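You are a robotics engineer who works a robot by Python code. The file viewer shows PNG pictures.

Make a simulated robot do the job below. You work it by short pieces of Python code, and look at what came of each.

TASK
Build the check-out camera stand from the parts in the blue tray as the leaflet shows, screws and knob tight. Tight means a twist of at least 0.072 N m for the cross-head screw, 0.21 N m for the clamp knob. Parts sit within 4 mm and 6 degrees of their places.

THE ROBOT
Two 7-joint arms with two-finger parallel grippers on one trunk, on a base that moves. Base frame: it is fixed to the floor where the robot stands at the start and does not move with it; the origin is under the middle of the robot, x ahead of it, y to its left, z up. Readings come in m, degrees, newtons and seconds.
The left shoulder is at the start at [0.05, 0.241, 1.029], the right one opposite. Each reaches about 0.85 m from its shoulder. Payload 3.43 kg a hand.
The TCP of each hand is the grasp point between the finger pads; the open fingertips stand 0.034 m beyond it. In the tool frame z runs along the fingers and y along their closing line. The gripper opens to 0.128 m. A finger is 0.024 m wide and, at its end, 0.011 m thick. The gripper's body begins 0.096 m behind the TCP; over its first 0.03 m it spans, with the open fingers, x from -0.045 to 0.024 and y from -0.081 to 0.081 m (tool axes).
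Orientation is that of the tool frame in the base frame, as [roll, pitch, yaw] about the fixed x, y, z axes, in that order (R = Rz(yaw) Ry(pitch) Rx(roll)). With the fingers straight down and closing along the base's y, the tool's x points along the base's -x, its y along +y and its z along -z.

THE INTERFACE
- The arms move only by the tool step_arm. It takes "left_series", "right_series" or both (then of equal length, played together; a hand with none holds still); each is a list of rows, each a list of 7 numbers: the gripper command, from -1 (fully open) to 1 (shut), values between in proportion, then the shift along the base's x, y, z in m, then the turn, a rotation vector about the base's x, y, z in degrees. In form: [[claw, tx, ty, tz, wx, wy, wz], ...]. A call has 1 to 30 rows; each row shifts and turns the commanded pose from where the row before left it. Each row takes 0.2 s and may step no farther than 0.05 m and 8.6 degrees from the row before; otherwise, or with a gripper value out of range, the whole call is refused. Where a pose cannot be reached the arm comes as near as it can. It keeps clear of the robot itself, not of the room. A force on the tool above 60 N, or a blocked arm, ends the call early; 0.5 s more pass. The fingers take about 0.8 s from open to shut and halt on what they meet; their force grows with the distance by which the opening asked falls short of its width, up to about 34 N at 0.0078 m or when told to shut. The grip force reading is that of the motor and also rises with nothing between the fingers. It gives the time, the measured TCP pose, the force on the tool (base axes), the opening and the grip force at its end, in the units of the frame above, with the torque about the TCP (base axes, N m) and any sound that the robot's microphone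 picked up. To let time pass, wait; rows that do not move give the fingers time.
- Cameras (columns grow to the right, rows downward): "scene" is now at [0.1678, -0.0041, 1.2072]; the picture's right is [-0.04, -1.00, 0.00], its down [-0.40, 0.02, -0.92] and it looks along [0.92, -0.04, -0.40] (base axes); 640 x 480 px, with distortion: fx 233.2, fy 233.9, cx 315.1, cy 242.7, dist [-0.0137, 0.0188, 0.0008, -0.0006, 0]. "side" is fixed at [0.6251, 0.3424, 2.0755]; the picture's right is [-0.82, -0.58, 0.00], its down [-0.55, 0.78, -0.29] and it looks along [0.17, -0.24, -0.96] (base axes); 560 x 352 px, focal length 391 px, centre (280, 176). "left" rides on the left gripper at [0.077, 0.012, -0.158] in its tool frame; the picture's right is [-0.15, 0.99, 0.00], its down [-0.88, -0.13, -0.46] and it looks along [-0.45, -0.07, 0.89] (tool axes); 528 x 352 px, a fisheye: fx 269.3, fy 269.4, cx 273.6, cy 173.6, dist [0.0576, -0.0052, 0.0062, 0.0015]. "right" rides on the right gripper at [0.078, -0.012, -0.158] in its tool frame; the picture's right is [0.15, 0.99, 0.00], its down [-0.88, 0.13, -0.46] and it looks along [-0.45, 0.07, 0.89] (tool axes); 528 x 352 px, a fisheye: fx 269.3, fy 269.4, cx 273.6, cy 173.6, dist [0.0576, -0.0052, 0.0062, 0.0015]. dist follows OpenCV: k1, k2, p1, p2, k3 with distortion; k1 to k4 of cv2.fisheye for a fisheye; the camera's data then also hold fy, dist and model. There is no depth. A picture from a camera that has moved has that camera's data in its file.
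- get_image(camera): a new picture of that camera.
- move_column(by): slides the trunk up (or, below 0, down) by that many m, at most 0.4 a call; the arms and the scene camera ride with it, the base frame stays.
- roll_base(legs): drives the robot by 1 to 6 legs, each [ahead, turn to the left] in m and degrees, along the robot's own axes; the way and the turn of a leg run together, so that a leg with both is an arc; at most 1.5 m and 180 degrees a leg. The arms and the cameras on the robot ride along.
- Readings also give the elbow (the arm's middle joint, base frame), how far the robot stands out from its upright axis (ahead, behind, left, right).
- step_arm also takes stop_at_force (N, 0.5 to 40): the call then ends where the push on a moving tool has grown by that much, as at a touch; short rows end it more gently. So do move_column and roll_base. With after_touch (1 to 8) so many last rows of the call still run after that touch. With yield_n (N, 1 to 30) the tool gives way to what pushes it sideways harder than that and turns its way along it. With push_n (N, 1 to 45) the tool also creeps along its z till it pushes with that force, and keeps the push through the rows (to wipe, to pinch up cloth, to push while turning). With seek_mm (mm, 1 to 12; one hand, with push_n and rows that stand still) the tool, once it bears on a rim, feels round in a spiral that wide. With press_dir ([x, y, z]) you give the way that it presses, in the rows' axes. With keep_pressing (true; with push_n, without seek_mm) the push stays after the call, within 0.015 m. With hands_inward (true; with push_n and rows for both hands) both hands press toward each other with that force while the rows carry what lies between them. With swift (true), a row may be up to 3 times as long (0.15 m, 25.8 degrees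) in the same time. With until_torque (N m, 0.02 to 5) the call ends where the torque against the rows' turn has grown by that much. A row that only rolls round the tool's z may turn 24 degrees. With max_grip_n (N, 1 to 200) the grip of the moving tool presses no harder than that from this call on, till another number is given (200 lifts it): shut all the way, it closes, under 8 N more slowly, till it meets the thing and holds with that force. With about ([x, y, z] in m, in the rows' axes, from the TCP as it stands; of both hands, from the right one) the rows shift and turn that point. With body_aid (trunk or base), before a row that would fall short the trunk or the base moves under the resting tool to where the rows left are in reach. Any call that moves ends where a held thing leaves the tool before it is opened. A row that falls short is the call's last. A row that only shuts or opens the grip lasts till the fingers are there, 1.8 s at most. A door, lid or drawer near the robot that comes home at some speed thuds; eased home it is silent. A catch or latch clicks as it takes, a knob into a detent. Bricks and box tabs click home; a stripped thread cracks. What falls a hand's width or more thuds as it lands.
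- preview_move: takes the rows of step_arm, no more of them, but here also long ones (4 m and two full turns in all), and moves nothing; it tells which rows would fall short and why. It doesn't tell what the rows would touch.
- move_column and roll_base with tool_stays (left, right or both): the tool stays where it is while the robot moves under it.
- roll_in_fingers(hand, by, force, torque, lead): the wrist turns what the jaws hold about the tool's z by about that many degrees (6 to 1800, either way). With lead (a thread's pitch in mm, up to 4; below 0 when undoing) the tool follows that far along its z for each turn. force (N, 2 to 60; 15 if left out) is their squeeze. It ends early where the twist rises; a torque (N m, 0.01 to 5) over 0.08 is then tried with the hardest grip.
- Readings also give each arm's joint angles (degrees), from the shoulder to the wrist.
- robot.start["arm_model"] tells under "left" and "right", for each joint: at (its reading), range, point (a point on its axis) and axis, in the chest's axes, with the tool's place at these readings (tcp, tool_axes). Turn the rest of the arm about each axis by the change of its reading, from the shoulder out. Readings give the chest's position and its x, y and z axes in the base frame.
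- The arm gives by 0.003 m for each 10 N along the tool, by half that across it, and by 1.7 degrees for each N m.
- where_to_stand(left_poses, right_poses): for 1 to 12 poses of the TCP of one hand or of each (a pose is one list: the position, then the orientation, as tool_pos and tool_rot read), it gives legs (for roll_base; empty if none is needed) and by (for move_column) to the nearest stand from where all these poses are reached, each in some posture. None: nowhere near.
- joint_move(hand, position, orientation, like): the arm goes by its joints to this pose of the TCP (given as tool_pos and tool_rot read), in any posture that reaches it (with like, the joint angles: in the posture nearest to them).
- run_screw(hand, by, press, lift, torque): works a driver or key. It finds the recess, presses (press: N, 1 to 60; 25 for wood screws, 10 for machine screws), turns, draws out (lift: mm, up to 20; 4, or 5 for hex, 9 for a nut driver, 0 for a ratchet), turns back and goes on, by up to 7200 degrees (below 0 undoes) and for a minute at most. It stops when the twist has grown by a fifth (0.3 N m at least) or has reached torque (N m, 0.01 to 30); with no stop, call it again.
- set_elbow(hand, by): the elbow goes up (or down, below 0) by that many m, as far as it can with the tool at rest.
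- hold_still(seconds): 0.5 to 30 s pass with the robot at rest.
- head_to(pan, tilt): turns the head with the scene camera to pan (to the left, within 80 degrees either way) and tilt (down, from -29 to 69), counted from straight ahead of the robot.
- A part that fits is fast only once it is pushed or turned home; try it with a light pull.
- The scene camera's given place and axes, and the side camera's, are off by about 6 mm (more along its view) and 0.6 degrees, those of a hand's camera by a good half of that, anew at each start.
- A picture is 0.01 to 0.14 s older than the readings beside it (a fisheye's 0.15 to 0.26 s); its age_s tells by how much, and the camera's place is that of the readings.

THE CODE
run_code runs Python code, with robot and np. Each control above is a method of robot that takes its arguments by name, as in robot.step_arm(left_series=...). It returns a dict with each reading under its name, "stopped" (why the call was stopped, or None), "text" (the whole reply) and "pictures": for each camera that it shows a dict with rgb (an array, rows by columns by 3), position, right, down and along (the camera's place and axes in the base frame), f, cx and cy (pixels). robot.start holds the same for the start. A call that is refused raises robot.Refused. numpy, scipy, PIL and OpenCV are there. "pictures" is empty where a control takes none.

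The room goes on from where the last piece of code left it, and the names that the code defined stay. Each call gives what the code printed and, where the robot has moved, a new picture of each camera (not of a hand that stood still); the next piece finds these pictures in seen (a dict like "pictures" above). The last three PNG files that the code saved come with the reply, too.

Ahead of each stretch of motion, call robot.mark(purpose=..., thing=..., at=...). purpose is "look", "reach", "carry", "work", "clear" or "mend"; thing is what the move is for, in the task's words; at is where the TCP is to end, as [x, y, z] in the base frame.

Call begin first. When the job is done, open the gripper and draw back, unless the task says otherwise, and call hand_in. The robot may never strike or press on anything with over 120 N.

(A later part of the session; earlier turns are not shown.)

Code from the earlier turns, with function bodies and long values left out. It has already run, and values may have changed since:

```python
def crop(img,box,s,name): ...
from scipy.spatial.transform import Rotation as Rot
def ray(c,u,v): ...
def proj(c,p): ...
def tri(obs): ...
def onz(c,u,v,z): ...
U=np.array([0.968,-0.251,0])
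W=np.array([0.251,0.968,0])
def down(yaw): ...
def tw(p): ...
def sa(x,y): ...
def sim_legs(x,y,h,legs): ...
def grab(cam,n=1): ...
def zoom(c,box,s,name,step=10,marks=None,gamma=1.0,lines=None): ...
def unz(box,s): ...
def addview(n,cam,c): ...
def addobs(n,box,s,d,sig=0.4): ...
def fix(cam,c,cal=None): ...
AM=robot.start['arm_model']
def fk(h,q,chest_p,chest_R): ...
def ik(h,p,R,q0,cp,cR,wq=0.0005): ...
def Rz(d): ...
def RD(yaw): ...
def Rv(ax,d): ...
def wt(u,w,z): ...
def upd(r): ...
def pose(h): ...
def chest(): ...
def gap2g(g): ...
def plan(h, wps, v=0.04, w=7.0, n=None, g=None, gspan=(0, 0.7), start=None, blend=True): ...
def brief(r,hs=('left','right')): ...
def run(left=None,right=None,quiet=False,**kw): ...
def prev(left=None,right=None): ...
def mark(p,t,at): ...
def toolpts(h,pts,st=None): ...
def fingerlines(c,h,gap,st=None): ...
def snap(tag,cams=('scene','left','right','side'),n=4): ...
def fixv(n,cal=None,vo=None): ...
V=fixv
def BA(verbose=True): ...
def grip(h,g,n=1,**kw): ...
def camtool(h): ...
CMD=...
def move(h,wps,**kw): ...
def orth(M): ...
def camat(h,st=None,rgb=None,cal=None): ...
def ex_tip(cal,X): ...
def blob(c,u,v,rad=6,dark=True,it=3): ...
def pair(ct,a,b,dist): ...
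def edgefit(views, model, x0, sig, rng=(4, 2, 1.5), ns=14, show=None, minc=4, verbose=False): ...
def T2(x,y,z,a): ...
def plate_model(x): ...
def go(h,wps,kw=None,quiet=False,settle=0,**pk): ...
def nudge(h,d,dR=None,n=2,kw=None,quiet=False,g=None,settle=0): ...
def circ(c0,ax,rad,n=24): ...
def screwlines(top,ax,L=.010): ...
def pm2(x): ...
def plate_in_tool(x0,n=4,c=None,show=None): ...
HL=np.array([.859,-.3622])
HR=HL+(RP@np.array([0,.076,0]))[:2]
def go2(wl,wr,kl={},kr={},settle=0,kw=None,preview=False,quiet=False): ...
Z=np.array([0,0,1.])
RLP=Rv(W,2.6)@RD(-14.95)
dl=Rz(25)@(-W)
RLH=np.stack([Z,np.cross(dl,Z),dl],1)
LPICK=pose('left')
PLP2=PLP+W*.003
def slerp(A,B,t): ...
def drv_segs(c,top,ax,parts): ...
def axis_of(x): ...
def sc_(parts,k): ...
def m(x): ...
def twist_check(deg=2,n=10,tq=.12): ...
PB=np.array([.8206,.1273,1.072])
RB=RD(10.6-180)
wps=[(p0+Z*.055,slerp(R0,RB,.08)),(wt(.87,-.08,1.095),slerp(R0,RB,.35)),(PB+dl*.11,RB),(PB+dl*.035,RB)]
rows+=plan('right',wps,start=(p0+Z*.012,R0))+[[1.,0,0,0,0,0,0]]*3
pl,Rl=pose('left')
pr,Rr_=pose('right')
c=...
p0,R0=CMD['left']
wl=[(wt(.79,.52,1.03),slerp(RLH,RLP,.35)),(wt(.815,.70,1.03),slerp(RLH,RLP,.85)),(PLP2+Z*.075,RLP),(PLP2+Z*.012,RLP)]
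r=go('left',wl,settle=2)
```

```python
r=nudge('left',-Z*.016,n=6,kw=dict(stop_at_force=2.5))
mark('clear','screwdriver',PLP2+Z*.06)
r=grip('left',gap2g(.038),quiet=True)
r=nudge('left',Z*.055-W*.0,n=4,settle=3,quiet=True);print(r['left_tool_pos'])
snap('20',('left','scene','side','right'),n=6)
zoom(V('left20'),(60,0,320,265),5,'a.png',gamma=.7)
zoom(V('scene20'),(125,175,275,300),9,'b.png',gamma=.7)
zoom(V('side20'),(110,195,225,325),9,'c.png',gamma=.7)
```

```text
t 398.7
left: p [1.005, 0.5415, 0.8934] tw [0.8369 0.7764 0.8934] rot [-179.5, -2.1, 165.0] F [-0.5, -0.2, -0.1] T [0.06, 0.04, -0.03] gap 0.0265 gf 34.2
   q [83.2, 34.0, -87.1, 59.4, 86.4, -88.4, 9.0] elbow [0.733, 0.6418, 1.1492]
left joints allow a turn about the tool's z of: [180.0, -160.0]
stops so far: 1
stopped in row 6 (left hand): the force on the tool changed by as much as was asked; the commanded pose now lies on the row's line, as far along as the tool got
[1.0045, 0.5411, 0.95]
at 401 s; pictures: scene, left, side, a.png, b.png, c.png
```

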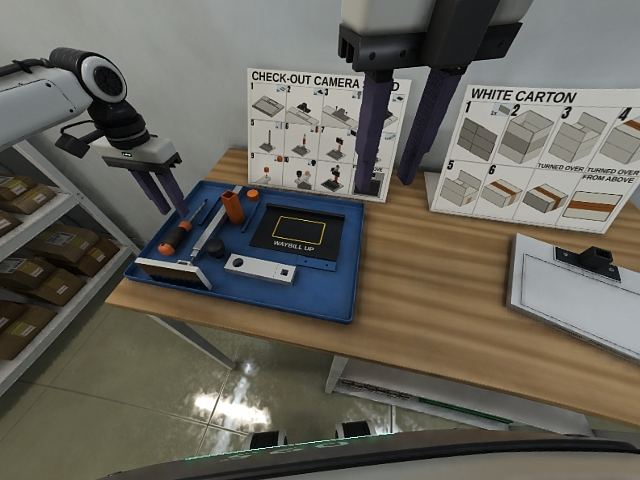

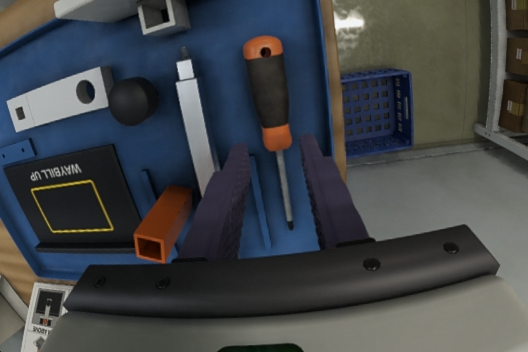

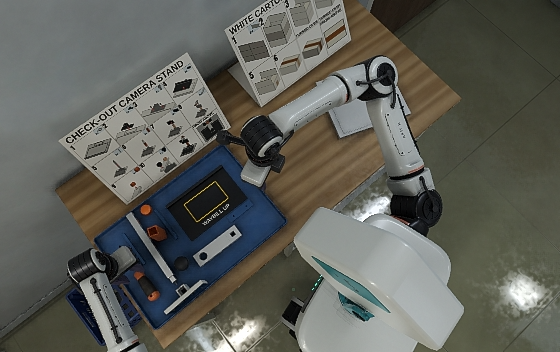

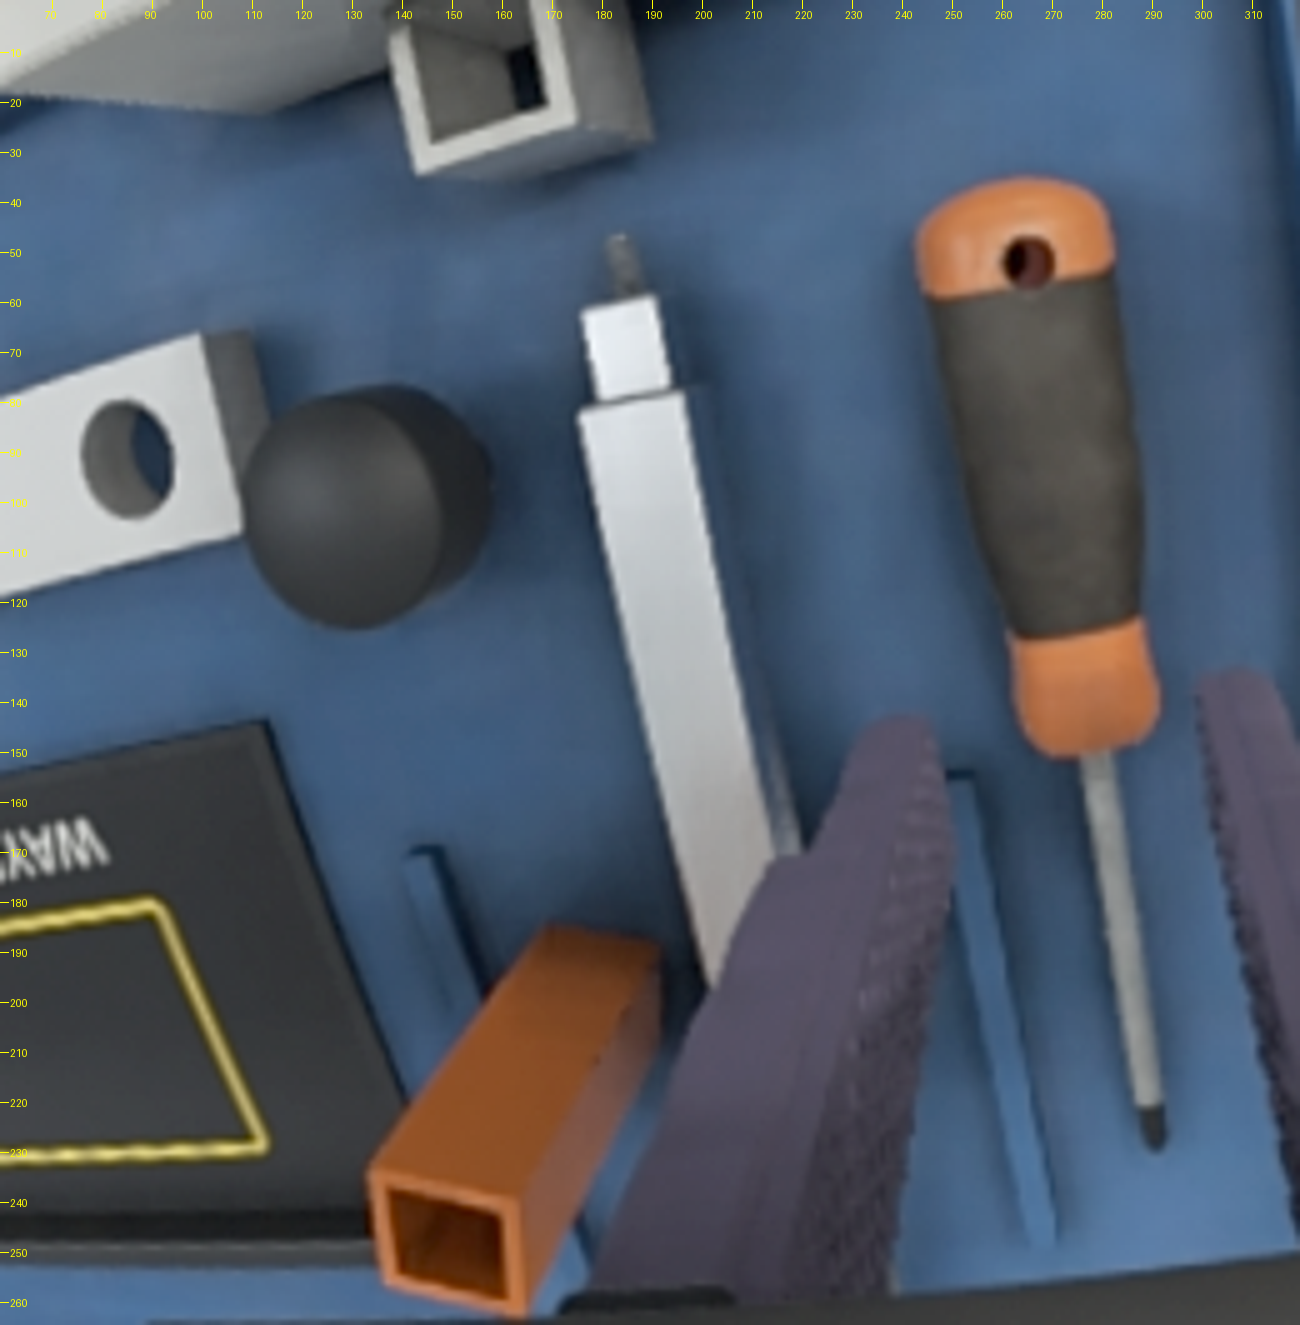

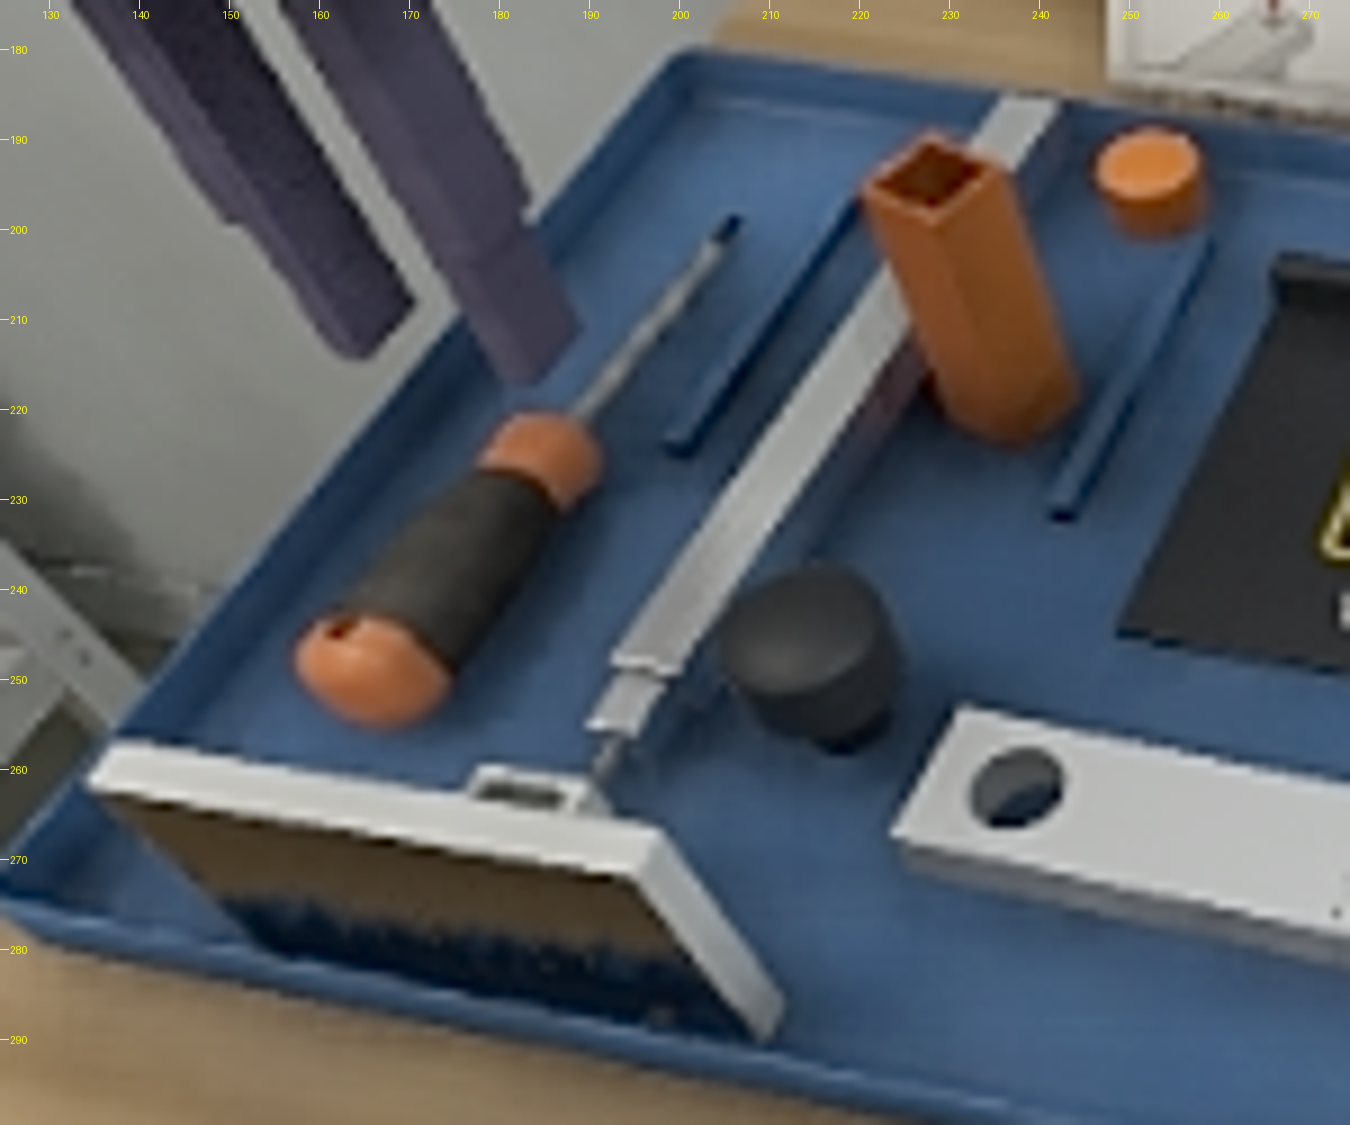

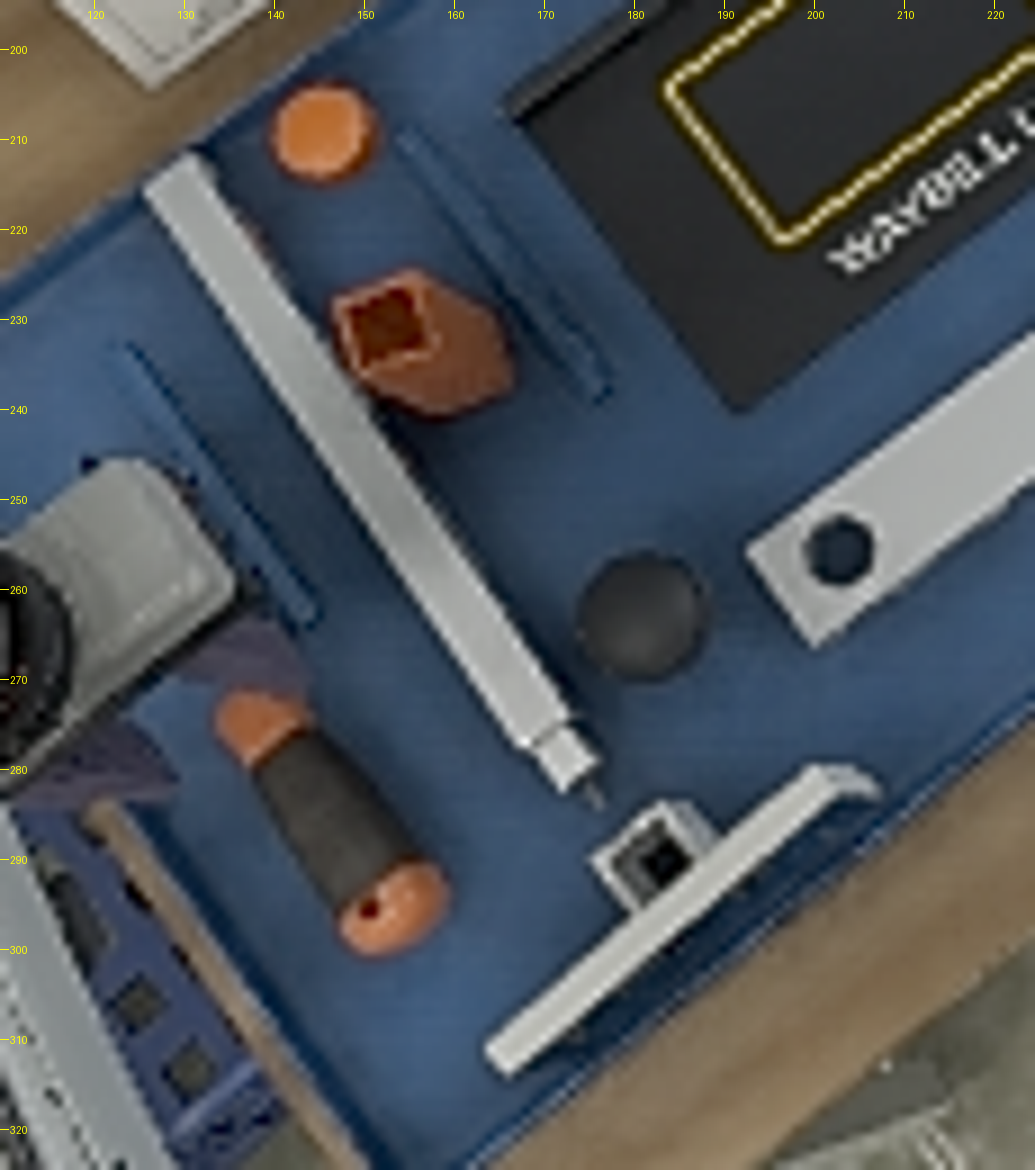

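```python
fl=unz((60,0),5);fs=unz((125,175),9);fd=unz((110,195),9)
cl,cs,cd=V('left20'),V('scene20'),V('side20')
Q={}
for k,(a,b,c_) in dict(shL=((685,391),(610,658),(517,743)),shR=((578,411),(680,668),(571,717)),tnL=((655,295),(586,724),(561,793)),tnR=((581,312),(636,735),(599,765)),
   endL=(None,(1003,96),(143,191)),endR=(None,(1060,102),(192,151)),
   s1=((368,1168),(1004,170),(420,270)),s2=((522,1190),(933,218),(440,348)),s3=((528,1316),(862,188),(358,372)),s4=((385,1280),(932,133),(330,293)),
   dome=((343,512),(798,635),(640,620)),colFL=((577,124),(480,766),(590,860)),colFR=((415,176),(590,779),(660,802)),
   pTNL=(None,(88,783),(510,1077)),pTFL=(None,(115,743),(485,1048)),pTFR=(None,(659,829),(815,765)),pTNR=(None,(636,877),(838,793)),lipL=(None,(1275,255),(500,107))).items():
    o=[(cc,*f(*uv)) for cc,f,uv in((cl,fl,a),(cs,fs,b),(cd,fd,c_)) if uv]
    Q[k],e=tri(o);print(k,tw(Q[k]),e)
print('sleeve top by left',[tw(onz(cl,*fl(*a),.946)) for a in[(368,1168),(522,1190),(528,1316),(385,1280)]])
print('rack',tw(onz(cl,485,133,0)),tw(onz(V('scene0'),110,316,0)),tw(onz(V('scene0'),0,402,0)))
```

```text
shL [0.7732 0.7147 0.8741] [0.0008, 0.0006, 0.0014]
shR [0.7711 0.695  0.8752] [0.0004, 0.0013, 0.0017]
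tnL [0.7538 0.7127 0.8709] [0.001, 0.0001, 0.0011]
tnR [0.7532 0.6982 0.8706] [0.0012, 0.0002, 0.0013]
endL [1.0093 0.7055 0.8744] [0.0001, 0.0001]
endR [1.0094 0.6849 0.8752] [0.0005, 0.0005]
s1 [0.8956 0.6388 0.9404] [0.0119, 0.0058, 0.0065]
s2 [0.8903 0.6586 0.928 ] [0.0085, 0.0036, 0.0113]
s3 [0.8901 0.6735 0.9509] [0.0128, 0.0078, 0.0053]
s4 [0.8987 0.6562 0.9592] [0.0086, 0.0034, 0.0112]
dome [0.7765 0.6561 0.8951] [0.0014, 0.0008, 0.0009]
colFL [0.7253 0.7133 0.894 ] [0.0009, 0.0006, 0.0005]
colFR [0.7259 0.6848 0.8953] [0.0012, 0.0003, 0.0012]
pTNL [0.6832 0.7622 0.9328] [0.001, 0.001]
pTFL [0.6945 0.7635 0.9324] [0.0003, 0.0003]
pTFR [0.6965 0.6354 0.9331] [0.0005, 0.0005]
pTNR [0.6853 0.6351 0.9319] [0.0005, 0.0005]
lipL [0.9543 0.5939 0.8733] [0.0003, 0.0003]
sleeve top by left [array([0.8773, 0.6486, 0.946 ]), array([0.8839, 0.6762, 0.946 ]), array([0.9115, 0.6661, 0.946 ]), array([0.9019, 0.6403, 0.946 ])]
rack [1.2109 1.7759 0.    ] [1.2208 1.8295 0.    ] [0.6369 1.7243 0.    ]
at 401 s; pictures: none, as the robot has not moved
```

```python
SK=np.array([*((HL+HR)/2),.868])
def tilt(yaw,t):  # fingers point toward heading yaw, t degrees off straight down, camera on top
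    return Rz(yaw)@Rv([0,1,0],-t)@RD(-180)
keys=[('matpick',wt(.955,.495,.896),RD(-104.5)),('matplace',SK+Rz(-34.5)@[-.04,0,.04],RD(-124.5)),('col',SK+Z*.26,RD(-214.5)),('slvpick',wt(.893,.657,.925),tilt(-14.5-18+90,45)),('slvtop',SK+Z*.36,tilt(-34.5,45)),('slvdown',SK+Z*.11,tilt(-34.5,45)),
 ('disp',wt(.711,.699,.90),RD(-194.5)),('disptop',SK+Z*.33,RD(-214.5)),('arm',wt(.752,.52,.893),RD(-104.5)),('armtop',SK+Z*.31,RD(-214.5)),('knob',wt(.9845,.646,.895),RD(-180)),('dome',wt(.7765,.656,.905),RD(-180)),('dometop',SK+Rz(-34.5)@[-.11,0,.33],RD(-214.5))]
def reach(hd,cz):
    cp=np.array([.4273,.2357,cz]);cR=Rz(hd);print('heading',hd,cz)
    for nm,p,R in keys:
        best=None
        for q0 in([110,50,-100,70,-80,90,0],[60,100,-60,50,-90,90,0],[120,110,-120,50,-80,90,0],[80,20,-90,50,-80,80,60]):
            q,e,er,pts=ik('right',p,R,np.array(q0,float),cp,cR,wq=.0003)
            rg=np.array(AM['right']['range']);mg=np.minimum(q-rg[:,0],rg[:,1]-q).min()
            sc=e*1e4+er*10-min(mg,20)
            if best is None or sc<best[0]: best=(sc,q,e,er,mg,pts)
        print('  ',nm,best[1].round(),'err %.4f %.1f margin %.0f'%best[2:5],tw(best[5][3]).round(2))
reach(36,1.228);reach(41,1.228)
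```

```text
heading 36 1.228
   matpick [  65.   54.  -70.   84. -104.   87.  -12.] err 0.0000 0.0 margin 28 [0.87 0.21 1.15]
   matplace [  83.  139. -108.   81.  -81.   69.  -80.] err 0.0000 0.0 margin 8 [ 0.6  -0.09  1.25]
   col [ 72. 134. -69.  66. -82. 102.   5.] err 0.0000 0.0 margin 13 [ 0.63 -0.08  1.3 ]
   slvpick [  70.   55.  -90.  103. -136.   40.   46.] err 0.0000 0.0 margin 28 [0.88 0.21 1.16]
   slvtop [ 115.  141.  -48.  102. -117.  104.    7.] err 0.0000 0.0 margin 6 [ 0.59 -0.08  1.14]
   slvdown [  38.  142. -122.  108.  -62.  -20.   16.] err 0.0000 0.0 margin 5 [ 0.63 -0.03  1.41]
   disp [ 83.  14. -97.  76. -95.  80. 113.] err 0.0000 0.0 margin 35 [0.81 0.42 1.19]
   disptop [ 62. 133. -57.  57. -81. 110.   1.] err 0.0000 0.0 margin 5 [ 0.65 -0.06  1.33]
   arm [  83.   47. -100.  115. -101.   78.   30.] err 0.0000 0.0 margin 29 [0.88 0.26 1.2 ]
   armtop [ 67. 133. -59.  60. -83. 109.   3.] err 0.0000 0.0 margin 6 [ 0.64 -0.07  1.31]
   knob [ 82.  19. -95.  29. -87.  80.  47.] err 0.0000 0.0 margin 27 [0.82 0.4  1.18]
   dome [ 84.  26. -96.  81. -94.  80.  92.] err 0.0000 0.0 margin 35 [0.84 0.37 1.19]
   dometop [ 73. 147. -59.  82. -78. 115.  11.] err 0.0182 2.0 margin 0 [ 0.56 -0.08  1.31]
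heading 41 1.228
   matpick [  61.   63.  -68.   89. -103.   86.  -10.] err 0.0000 0.0 margin 29 [0.88 0.2  1.16]
   matplace [  85.  145. -109.   78.  -81.   70.  -84.] err 0.0000 0.0 margin 2 [ 0.6  -0.07  1.24]
   col [ 76. 139. -70.  62. -85. 104.   1.] err 0.0000 0.0 margin 8 [ 0.64 -0.06  1.29]
   slvpick [  69.   63.  -89.  108. -139.   40.   50.] err 0.0000 0.0 margin 25 [0.89 0.21 1.17]
   slvtop [ 112.  147.  -44.   99. -116.  103.    4.] err 0.0000 0.0 margin 0 [ 0.6  -0.06  1.14]
   slvdown [  44.  147. -129.  105.  -71.  -18.   22.] err 0.0000 0.0 margin 0 [ 0.63 -0.01  1.4 ]
   disp [ 83.  22. -96.  82. -96.  80. 117.] err 0.0000 0.0 margin 35 [0.83 0.43 1.19]
   disptop [ 62. 138. -64.  53. -77. 108.  -3.] err 0.0000 0.0 margin 7 [ 0.66 -0.04  1.34]
   arm [  58.   54.  -72.  119. -110.   92.   28.] err 0.0000 0.0 margin 23 [0.88 0.25 1.13]
   armtop [ 66. 138. -65.  56. -80. 107.  -2.] err 0.0000 0.0 margin 8 [ 0.65 -0.05  1.32]
   knob [ 82.  32. -95.  44. -88.  79.  53.] err 0.0000 0.0 margin 36 [0.86 0.38 1.19]
   dome [ 83.  34. -96.  88. -95.  80.  96.] err 0.0000 0.0 margin 35 [0.86 0.37 1.19]
   dometop [ 68. 147. -64.  67. -77. 115.   2.] err 0.0396 6.3 margin 0 [ 0.6  -0.05  1.33]
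at 401 s; pictures: none, as the robot has not moved
```

```python
keys[3]=('slvpick',wt(.893,.657,.925),tilt(-14.5-18+90,45))
reach(17,1.228);reach(23,1.228)
```

```text
heading 17 1.228
   matpick [  86.   20. -104.   56.  -84.   76.  -23.] err 0.0000 0.0 margin 39 [0.82 0.23 1.2 ]
   matplace [ 109.  117. -113.   85.  -98.   84.  -68.] err 0.0000 0.0 margin 30 [ 0.57 -0.15  1.18]
   col [ 61. 108. -48.  70. -86. 106.  16.] err 0.0000 0.0 margin 9 [ 0.62 -0.13  1.28]
   slvpick [  77.   25.  -96.   82. -122.   36.   31.] err 0.0000 0.0 margin 42 [0.82 0.21 1.16]
   slvtop [ 100.  126.  -60.  108. -107.   88.   27.] err 0.0000 0.0 margin 21 [ 0.52 -0.15  1.21]
   slvdown [  85.  135. -105.  114. -132.   37.   54.] err 0.0000 0.0 margin 12 [ 0.47 -0.15  1.24]
   disp [ 82. -18. -99.  43. -91.  80.  93.] err 0.0000 0.0 margin 5 [0.71 0.4  1.19]
   disptop [ 35. 112. -24.  61. -80. 110.  13.] err 0.0000 0.0 margin 5 [ 0.63 -0.12  1.33]
   arm [  84.   20. -101.   95.  -97.   78.   18.] err 0.0000 0.0 margin 37 [0.82 0.23 1.19]
   armtop [ 49. 107. -29.  64. -89. 114.  15.] err 0.0000 0.0 margin 1 [ 0.64 -0.13  1.29]
   knob [  82.  -12. -115.    7.  -68.   70.   36.] err 0.0301 9.6 margin 5 [0.73 0.38 1.18]
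   dome [ 84.  -6. -98.  51. -91.  80.  75.] err 0.0000 0.0 margin 17 [0.75 0.36 1.19]
   dometop [ 63. 127. -46.  92. -72. 111.  25.] err 0.0000 0.0 margin 4 [ 0.53 -0.14  1.32]
heading 23 1.228
   matpick [  88.   32. -105.   66.  -85.   74.  -18.] err 0.0000 0.0 margin 41 [0.85 0.23 1.21]
   matplace [ 104.  126. -108.   85.  -98.   84.  -71.] err 0.0000 0.0 margin 21 [ 0.57 -0.13  1.18]
   col [ 64. 118. -58.  70. -82. 103.  13.] err 0.0000 0.0 margin 12 [ 0.62 -0.12  1.3 ]
   slvpick [  75.   35.  -94.   89. -128.   38.   36.] err 0.0000 0.0 margin 36 [0.84 0.21 1.16]
   slvtop [ 101.  134.  -58.  107. -106.   89.   23.] err 0.0000 0.0 margin 13 [ 0.52 -0.13  1.2 ]
   slvdown [ 23. 134. -98. 114. -36. -20.  -6.] err 0.0000 0.0 margin 13 [ 0.62 -0.06  1.41]
   disp [ 83.  -7. -98.  55. -92.  80. 101.] err 0.0000 0.0 margin 16 [0.75 0.4  1.19]
   disptop [ 52. 117. -39.  61. -83. 112.  10.] err 0.0000 0.0 margin 3 [ 0.64 -0.11  1.32]
   arm [  84.   29. -101.  102.  -98.   78.   22.] err 0.0000 0.0 margin 37 [0.84 0.24 1.19]
   armtop [ 57. 117. -44.  64. -84. 110.  12.] err 0.0000 0.0 margin 5 [ 0.63 -0.11  1.31]
   knob [  82.   -6. -113.    7.  -69.   74.   36.] err 0.0186 6.1 margin 5 [0.75 0.4  1.18]
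   dome [ 84.   4. -97.  62. -92.  80.  81.] err 0.0000 0.0 margin 27 [0.79 0.36 1.19]
   dometop [ 67. 136. -52.  91. -72. 111.  21.] err 0.0000 0.0 margin 4 [ 0.53 -0.12  1.32]
at 401 s; pictures: none, as the robot has not moved
```

```python
RLC=RD(-16.8);PLC=wt(.850,.7016,.8935)
mark('reach','column',PLC)
r=go('left',[(PLC+Z*.05+W*.01,RLC),(PLC+Z*.024,RLC)],v=.025,g=gap2g(.034),settle=4)
c=grab('left',5);cl=camat('left',rgb=c['rgb'])
def col_lying(x):
    T=T2(*x[:4]);h=.01
    return [(T(.076,-h,0),T(-.02,-h,0)),(T(.076,h,0),T(-.02,h,0)),(T(.078,-h,0),T(.078,h,0))]
x=edgefit([cl],col_lying,[0,0,.042,0],[.005,.004,.0007,2],rng=(6,3,1.5),show={0:((220,20,330,250),4.5,'a.png',.8)});print(x)
```

```text
t 403.1
left: p [0.9989, 0.4642, 0.9175] tw [0.8504 0.7001 0.9175] rot [-179.7, 0.0, 163.5] F [0.6, 0.2, -0.5] T [0.0, 0.0, 0.0] gap 0.0341 gf 0.0
   q [85.1, 29.9, -86.3, 67.4, 85.8, -89.3, 19.2] elbow [0.7466, 0.6271, 1.158]
left joints allow a turn about the tool's z of: [190.0, -150.0]
stops so far: 1
[0.0014 0.0029 0.0448 0.2767]
at 403 s; pictures: scene, left, side, a.png
```

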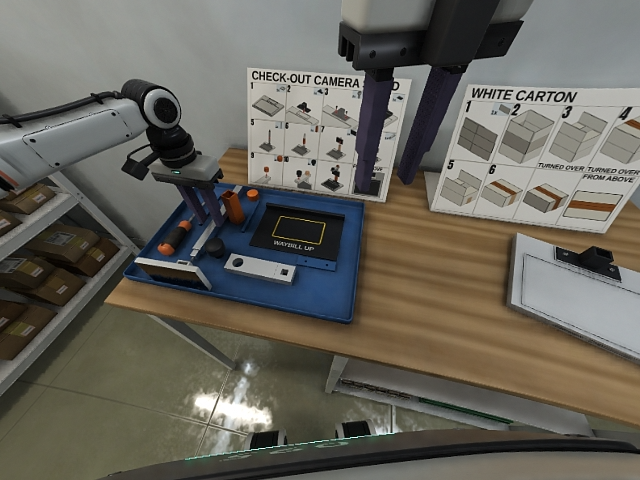

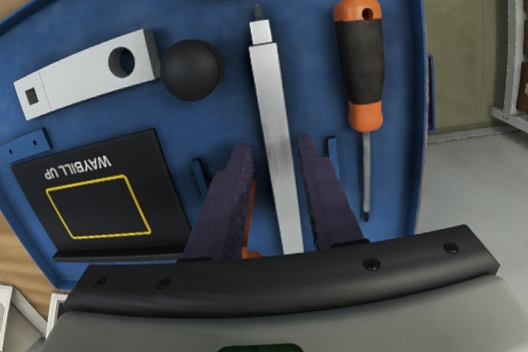

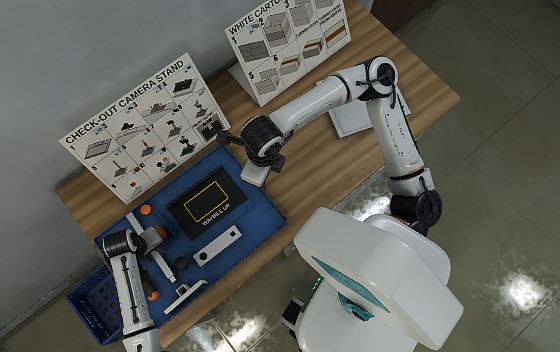

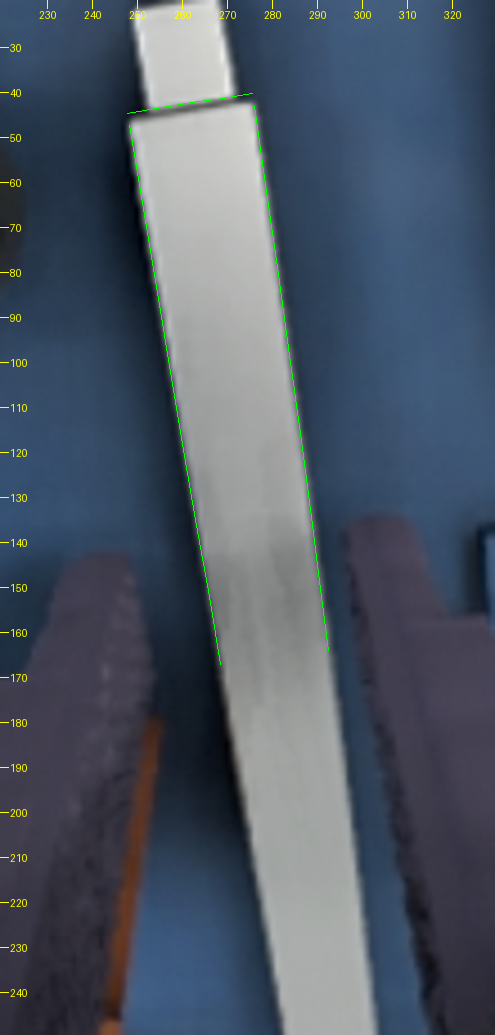

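```python
R0=CMD['left'][1]
r=nudge('left',R0@np.array([0,.0027,.024]),dR=Rz(-.3),n=4,settle=1,quiet=True);print(r['left_tool_pos'],r['left_wrist_force'])
r=grip('left',1.0)
```

```text
[0.9977, 0.4699, 0.8933] [0.3, 0.4, 0.6]
t 405.0
left: p [0.9978, 0.4698, 0.8934] tw [0.848  0.7052 0.8934] rot [-179.8, 0.5, 162.9] F [0.4, 0.1, 0.8] T [0.02, 0.0, -0.03] gap 0.0191 gf 33.7
   q [82.7, 30.4, -86.6, 67.3, 84.3, -86.8, 18.2] elbow [0.7393, 0.6275, 1.1444]
left joints allow a turn about the tool's z of: [190.0, -150.0]
stops so far: 1
at 405 s; pictures: scene, left, side
```

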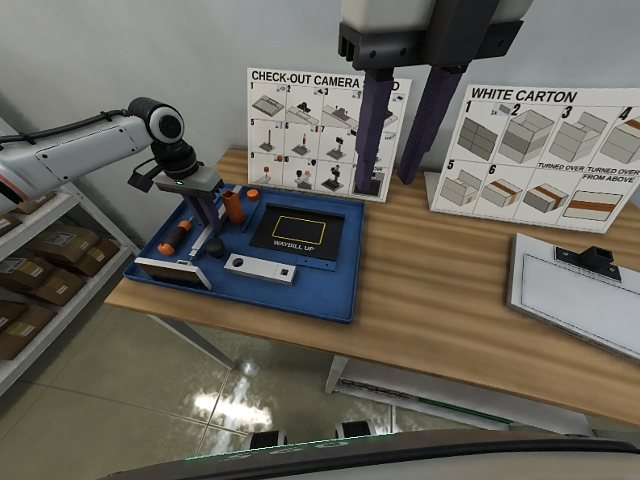

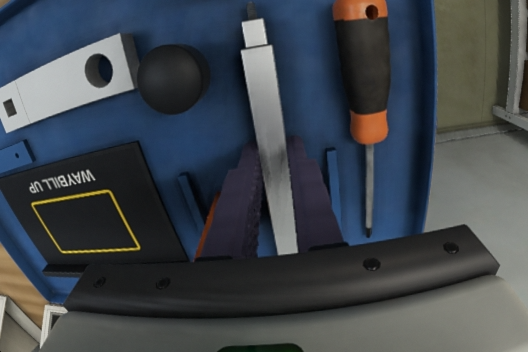

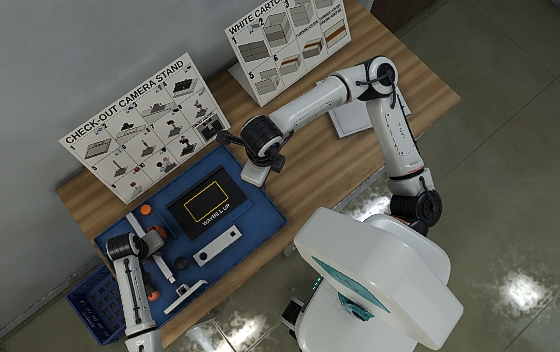

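```python
p0,R0=CMD['left']
PLW=wt(.72,.66,1.12)
wl=[(p0+Z*.115-U*.006,R0),(wt(.79,.71,1.085),slerp(R0,RLH,.3)),(PLW,RLH)]
rows=move('left',wl,v=.035)
def sweep(h,rows,pts):
    p,R=CMD[h]
    for q in rows[::1]:
        p=p+q[1:4];R=Rot.from_rotvec(q[4:],degrees=True).as_matrix()@R
        print([tw(p+R@np.array(a)).round(3).tolist() for a in pts])
sweep('left',rows,[[-.16,0,.028],[.11,0,.028]]);prev(left=rows)
```

```text
[[1.01, 0.697, 0.87], [0.74, 0.709, 0.87]]
[[1.009, 0.697, 0.878], [0.74, 0.709, 0.878]]
[[1.009, 0.697, 0.892], [0.739, 0.709, 0.892]]
[[1.008, 0.697, 0.912], [0.738, 0.709, 0.912]]
[[1.006, 0.697, 0.937], [0.737, 0.709, 0.937]]
[[1.004, 0.697, 0.964], [0.734, 0.709, 0.964]]
[[0.998, 0.703, 0.981], [0.728, 0.704, 0.988]]
[[0.987, 0.714, 0.988], [0.719, 0.695, 1.009]]
[[0.976, 0.723, 0.992], [0.711, 0.686, 1.028]]
[[0.963, 0.731, 0.995], [0.703, 0.678, 1.048]]
[[0.949, 0.739, 0.998], [0.697, 0.671, 1.068]]
[[0.934, 0.745, 1.0], [0.692, 0.664, 1.088]]
[[0.92, 0.748, 0.999], [0.69, 0.656, 1.104]]
[[0.907, 0.748, 0.993], [0.689, 0.648, 1.117]]
[[0.894, 0.747, 0.986], [0.691, 0.64, 1.128]]
[[0.881, 0.744, 0.98], [0.693, 0.633, 1.139]]
[[0.867, 0.739, 0.974], [0.695, 0.627, 1.15]]
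[[0.852, 0.734, 0.969], [0.698, 0.623, 1.161]]
[[0.838, 0.727, 0.964], [0.702, 0.62, 1.172]]
[[0.823, 0.718, 0.96], [0.706, 0.618, 1.182]]
[[0.809, 0.709, 0.957], [0.71, 0.617, 1.191]]
[[0.795, 0.699, 0.955], [0.714, 0.618, 1.2]]
[[0.781, 0.687, 0.954], [0.718, 0.619, 1.207]]
[[0.768, 0.675, 0.954], [0.722, 0.622, 1.214]]
[[0.756, 0.663, 0.955], [0.726, 0.625, 1.22]]
[[0.747, 0.653, 0.956], [0.728, 0.628, 1.224]]
[[0.74, 0.645, 0.957], [0.73, 0.631, 1.227]]
[[0.736, 0.639, 0.959], [0.731, 0.633, 1.229]]
[[0.733, 0.636, 0.96], [0.732, 0.634, 1.23]]
[[0.732, 0.635, 0.96], [0.732, 0.635, 1.23]]
30 rows: every row is in reach
at 405 s; pictures: scene, side
```

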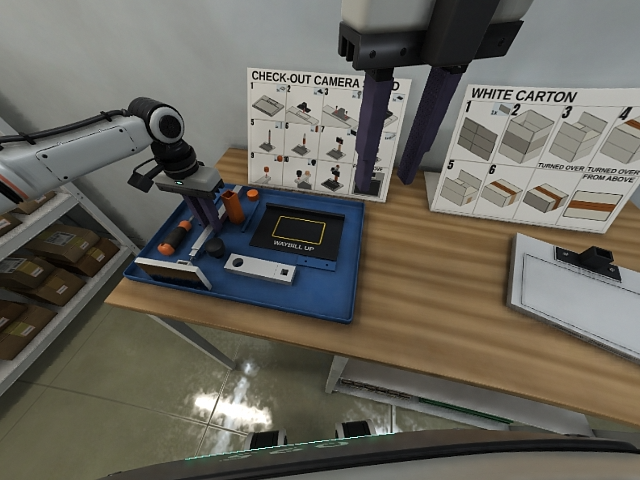

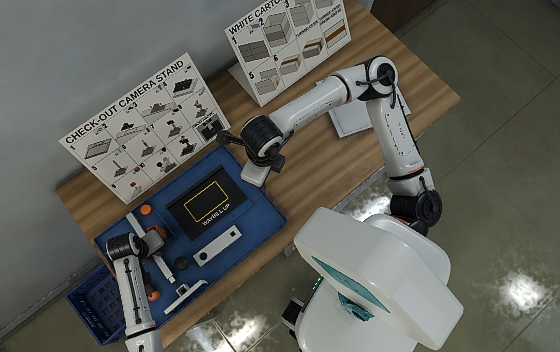

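```python
PLW=wt(.73,.64,1.13);wl[-1]=(PLW,RLH)
mark('carry','column, upright for the right hand',PLW)
r=go('left',wl,v=.035)
if not r['stopped']:
    mark('reach','mat (WAYBILL UP) in the tray',wt(.955,.495,.896))
    r=upd(robot.move_column(by=0.05));print(r['stopped'])
    r=upd(robot.roll_base(legs=[[0,19.5]]));brief(r);print(r['robot x, y, heading'],r['chest position'],r['stands out'],r['trunk travel left (down, up)'])
```

```text
t 411.5
left: p [0.8675, 0.4371, 1.1314] tw [0.73   0.6409 1.1314] rot [179.0, -89.5, -78.5] F [-0.4, -0.4, -0.9] T [0.05, 0.01, 0.03] gap 0.0191 gf 33.7
   q [37.6, 71.1, -36.0, 104.9, 161.1, -55.9, 98.5] elbow [0.542, 0.7691, 1.1036]
left joints allow a turn about the tool's z of: [310.0, -70.0]
stops so far: 1
None
t 414.2
left: p [0.7744, 0.5756, 1.1807] tw [0.6051 0.7516 1.1807] rot [-178.9, -89.4, -60.8] F [-0.1, -0.5, -1.2] T [0.03, -0.01, 0.01] gap 0.0191 gf 34.0
   q [38.5, 71.2, -36.7, 104.7, 161.4, -56.0, 98.5] elbow [0.3549, 0.7806, 1.1509]
right: p [0.8369, 0.2707, 1.2078] tw [0.7422 0.4721 1.2078] rot [179.9, -0.1, 30.6] F [-1.0, -1.2, -0.1] T [0.0, 0.02, 0.01] gap 0.0479 gf 0.0
   q [119.7, 32.2, -86.8, 100.2, -61.4, 103.5, 63.2] elbow [0.8346, -0.0189, 1.365]
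stops so far: 1
[0.4285, 0.2363, 21.4] [0.4273, 0.2383, 1.2291] [0.496, 0.28, 0.598, 0.449] [-0.4, 0.001]
at 414 s; pictures: scene, right, left, side
```

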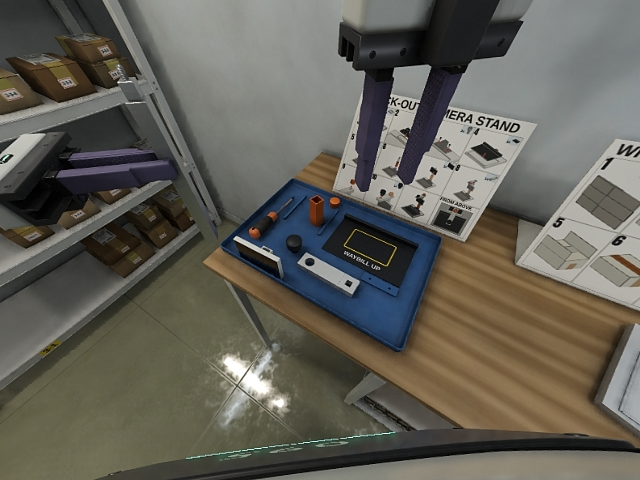

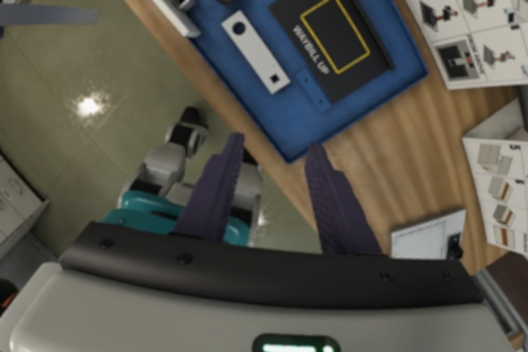

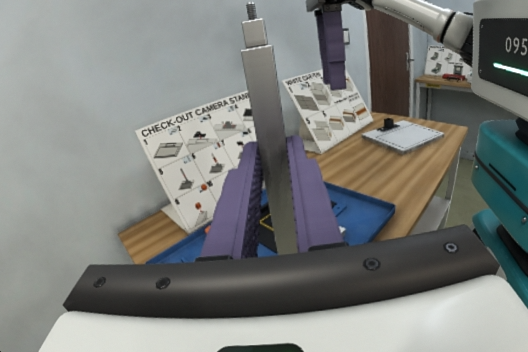

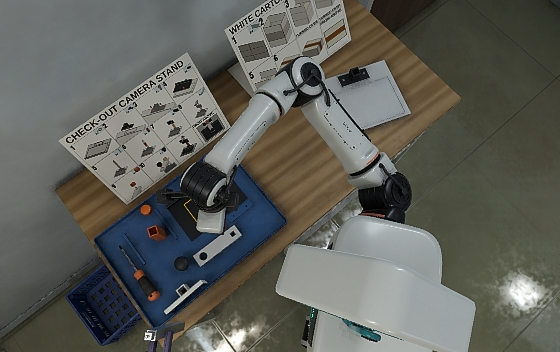

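```python
r=upd(robot.head_to(pan=-47,tilt=40));CMD['left']=pose('left');CMD['right']=pose('right')
def mat_model(x):
    T=T2(*x[:4]);hw,dp,lt,lh=x[4:8]   # origin: middle of the back edge, on the mat's top; x to the back
    return T,hw,dp,lt,lh
def m(x):
    T,hw,dp,lt,lh=mat_model(x)
    base=[(T(-dp,-hw,0),T(-dp,hw,0)),(T(-dp,hw,0),T(-.025,hw,0)),(T(-dp,-hw,0),T(-.025,-hw,0))]
    lip=[(T(0,-hw,lh),T(0,hw,lh)),(T(-lt,-hw,lh),T(-lt,hw,lh))]
    return base+lip
vs=[V('scene1'),V('left20'),V('left15'),V('scene15'),V('side15')]
b=wt(.955,.495,.859)
x=edgefit(vs,m,[*b,-15.5,.1,.14,.008,.014],[.004,.004,.002,2,.003,.004,.003,.003],rng=(3,2,1.5),verbose=True,show={0:((145,295,305,375),9,'a.png',.5),1:((0,135,160,265),8,'b.png',.5)},minc=3)
print(x,tw(x[:3]));MAT=x
zoom(V('right14'),(195,85,480,260),5,'c.png',gamma=1.3)
```

```text
n 265 med px 0.14506736359474348
[  1.0505   0.2384   0.8573 -15.8653   0.0999   0.1425   0.0102   0.0146] [0.957  0.4945 0.8573]
at 416 s; pictures: scene, side, a.png, b.png, c.png
```

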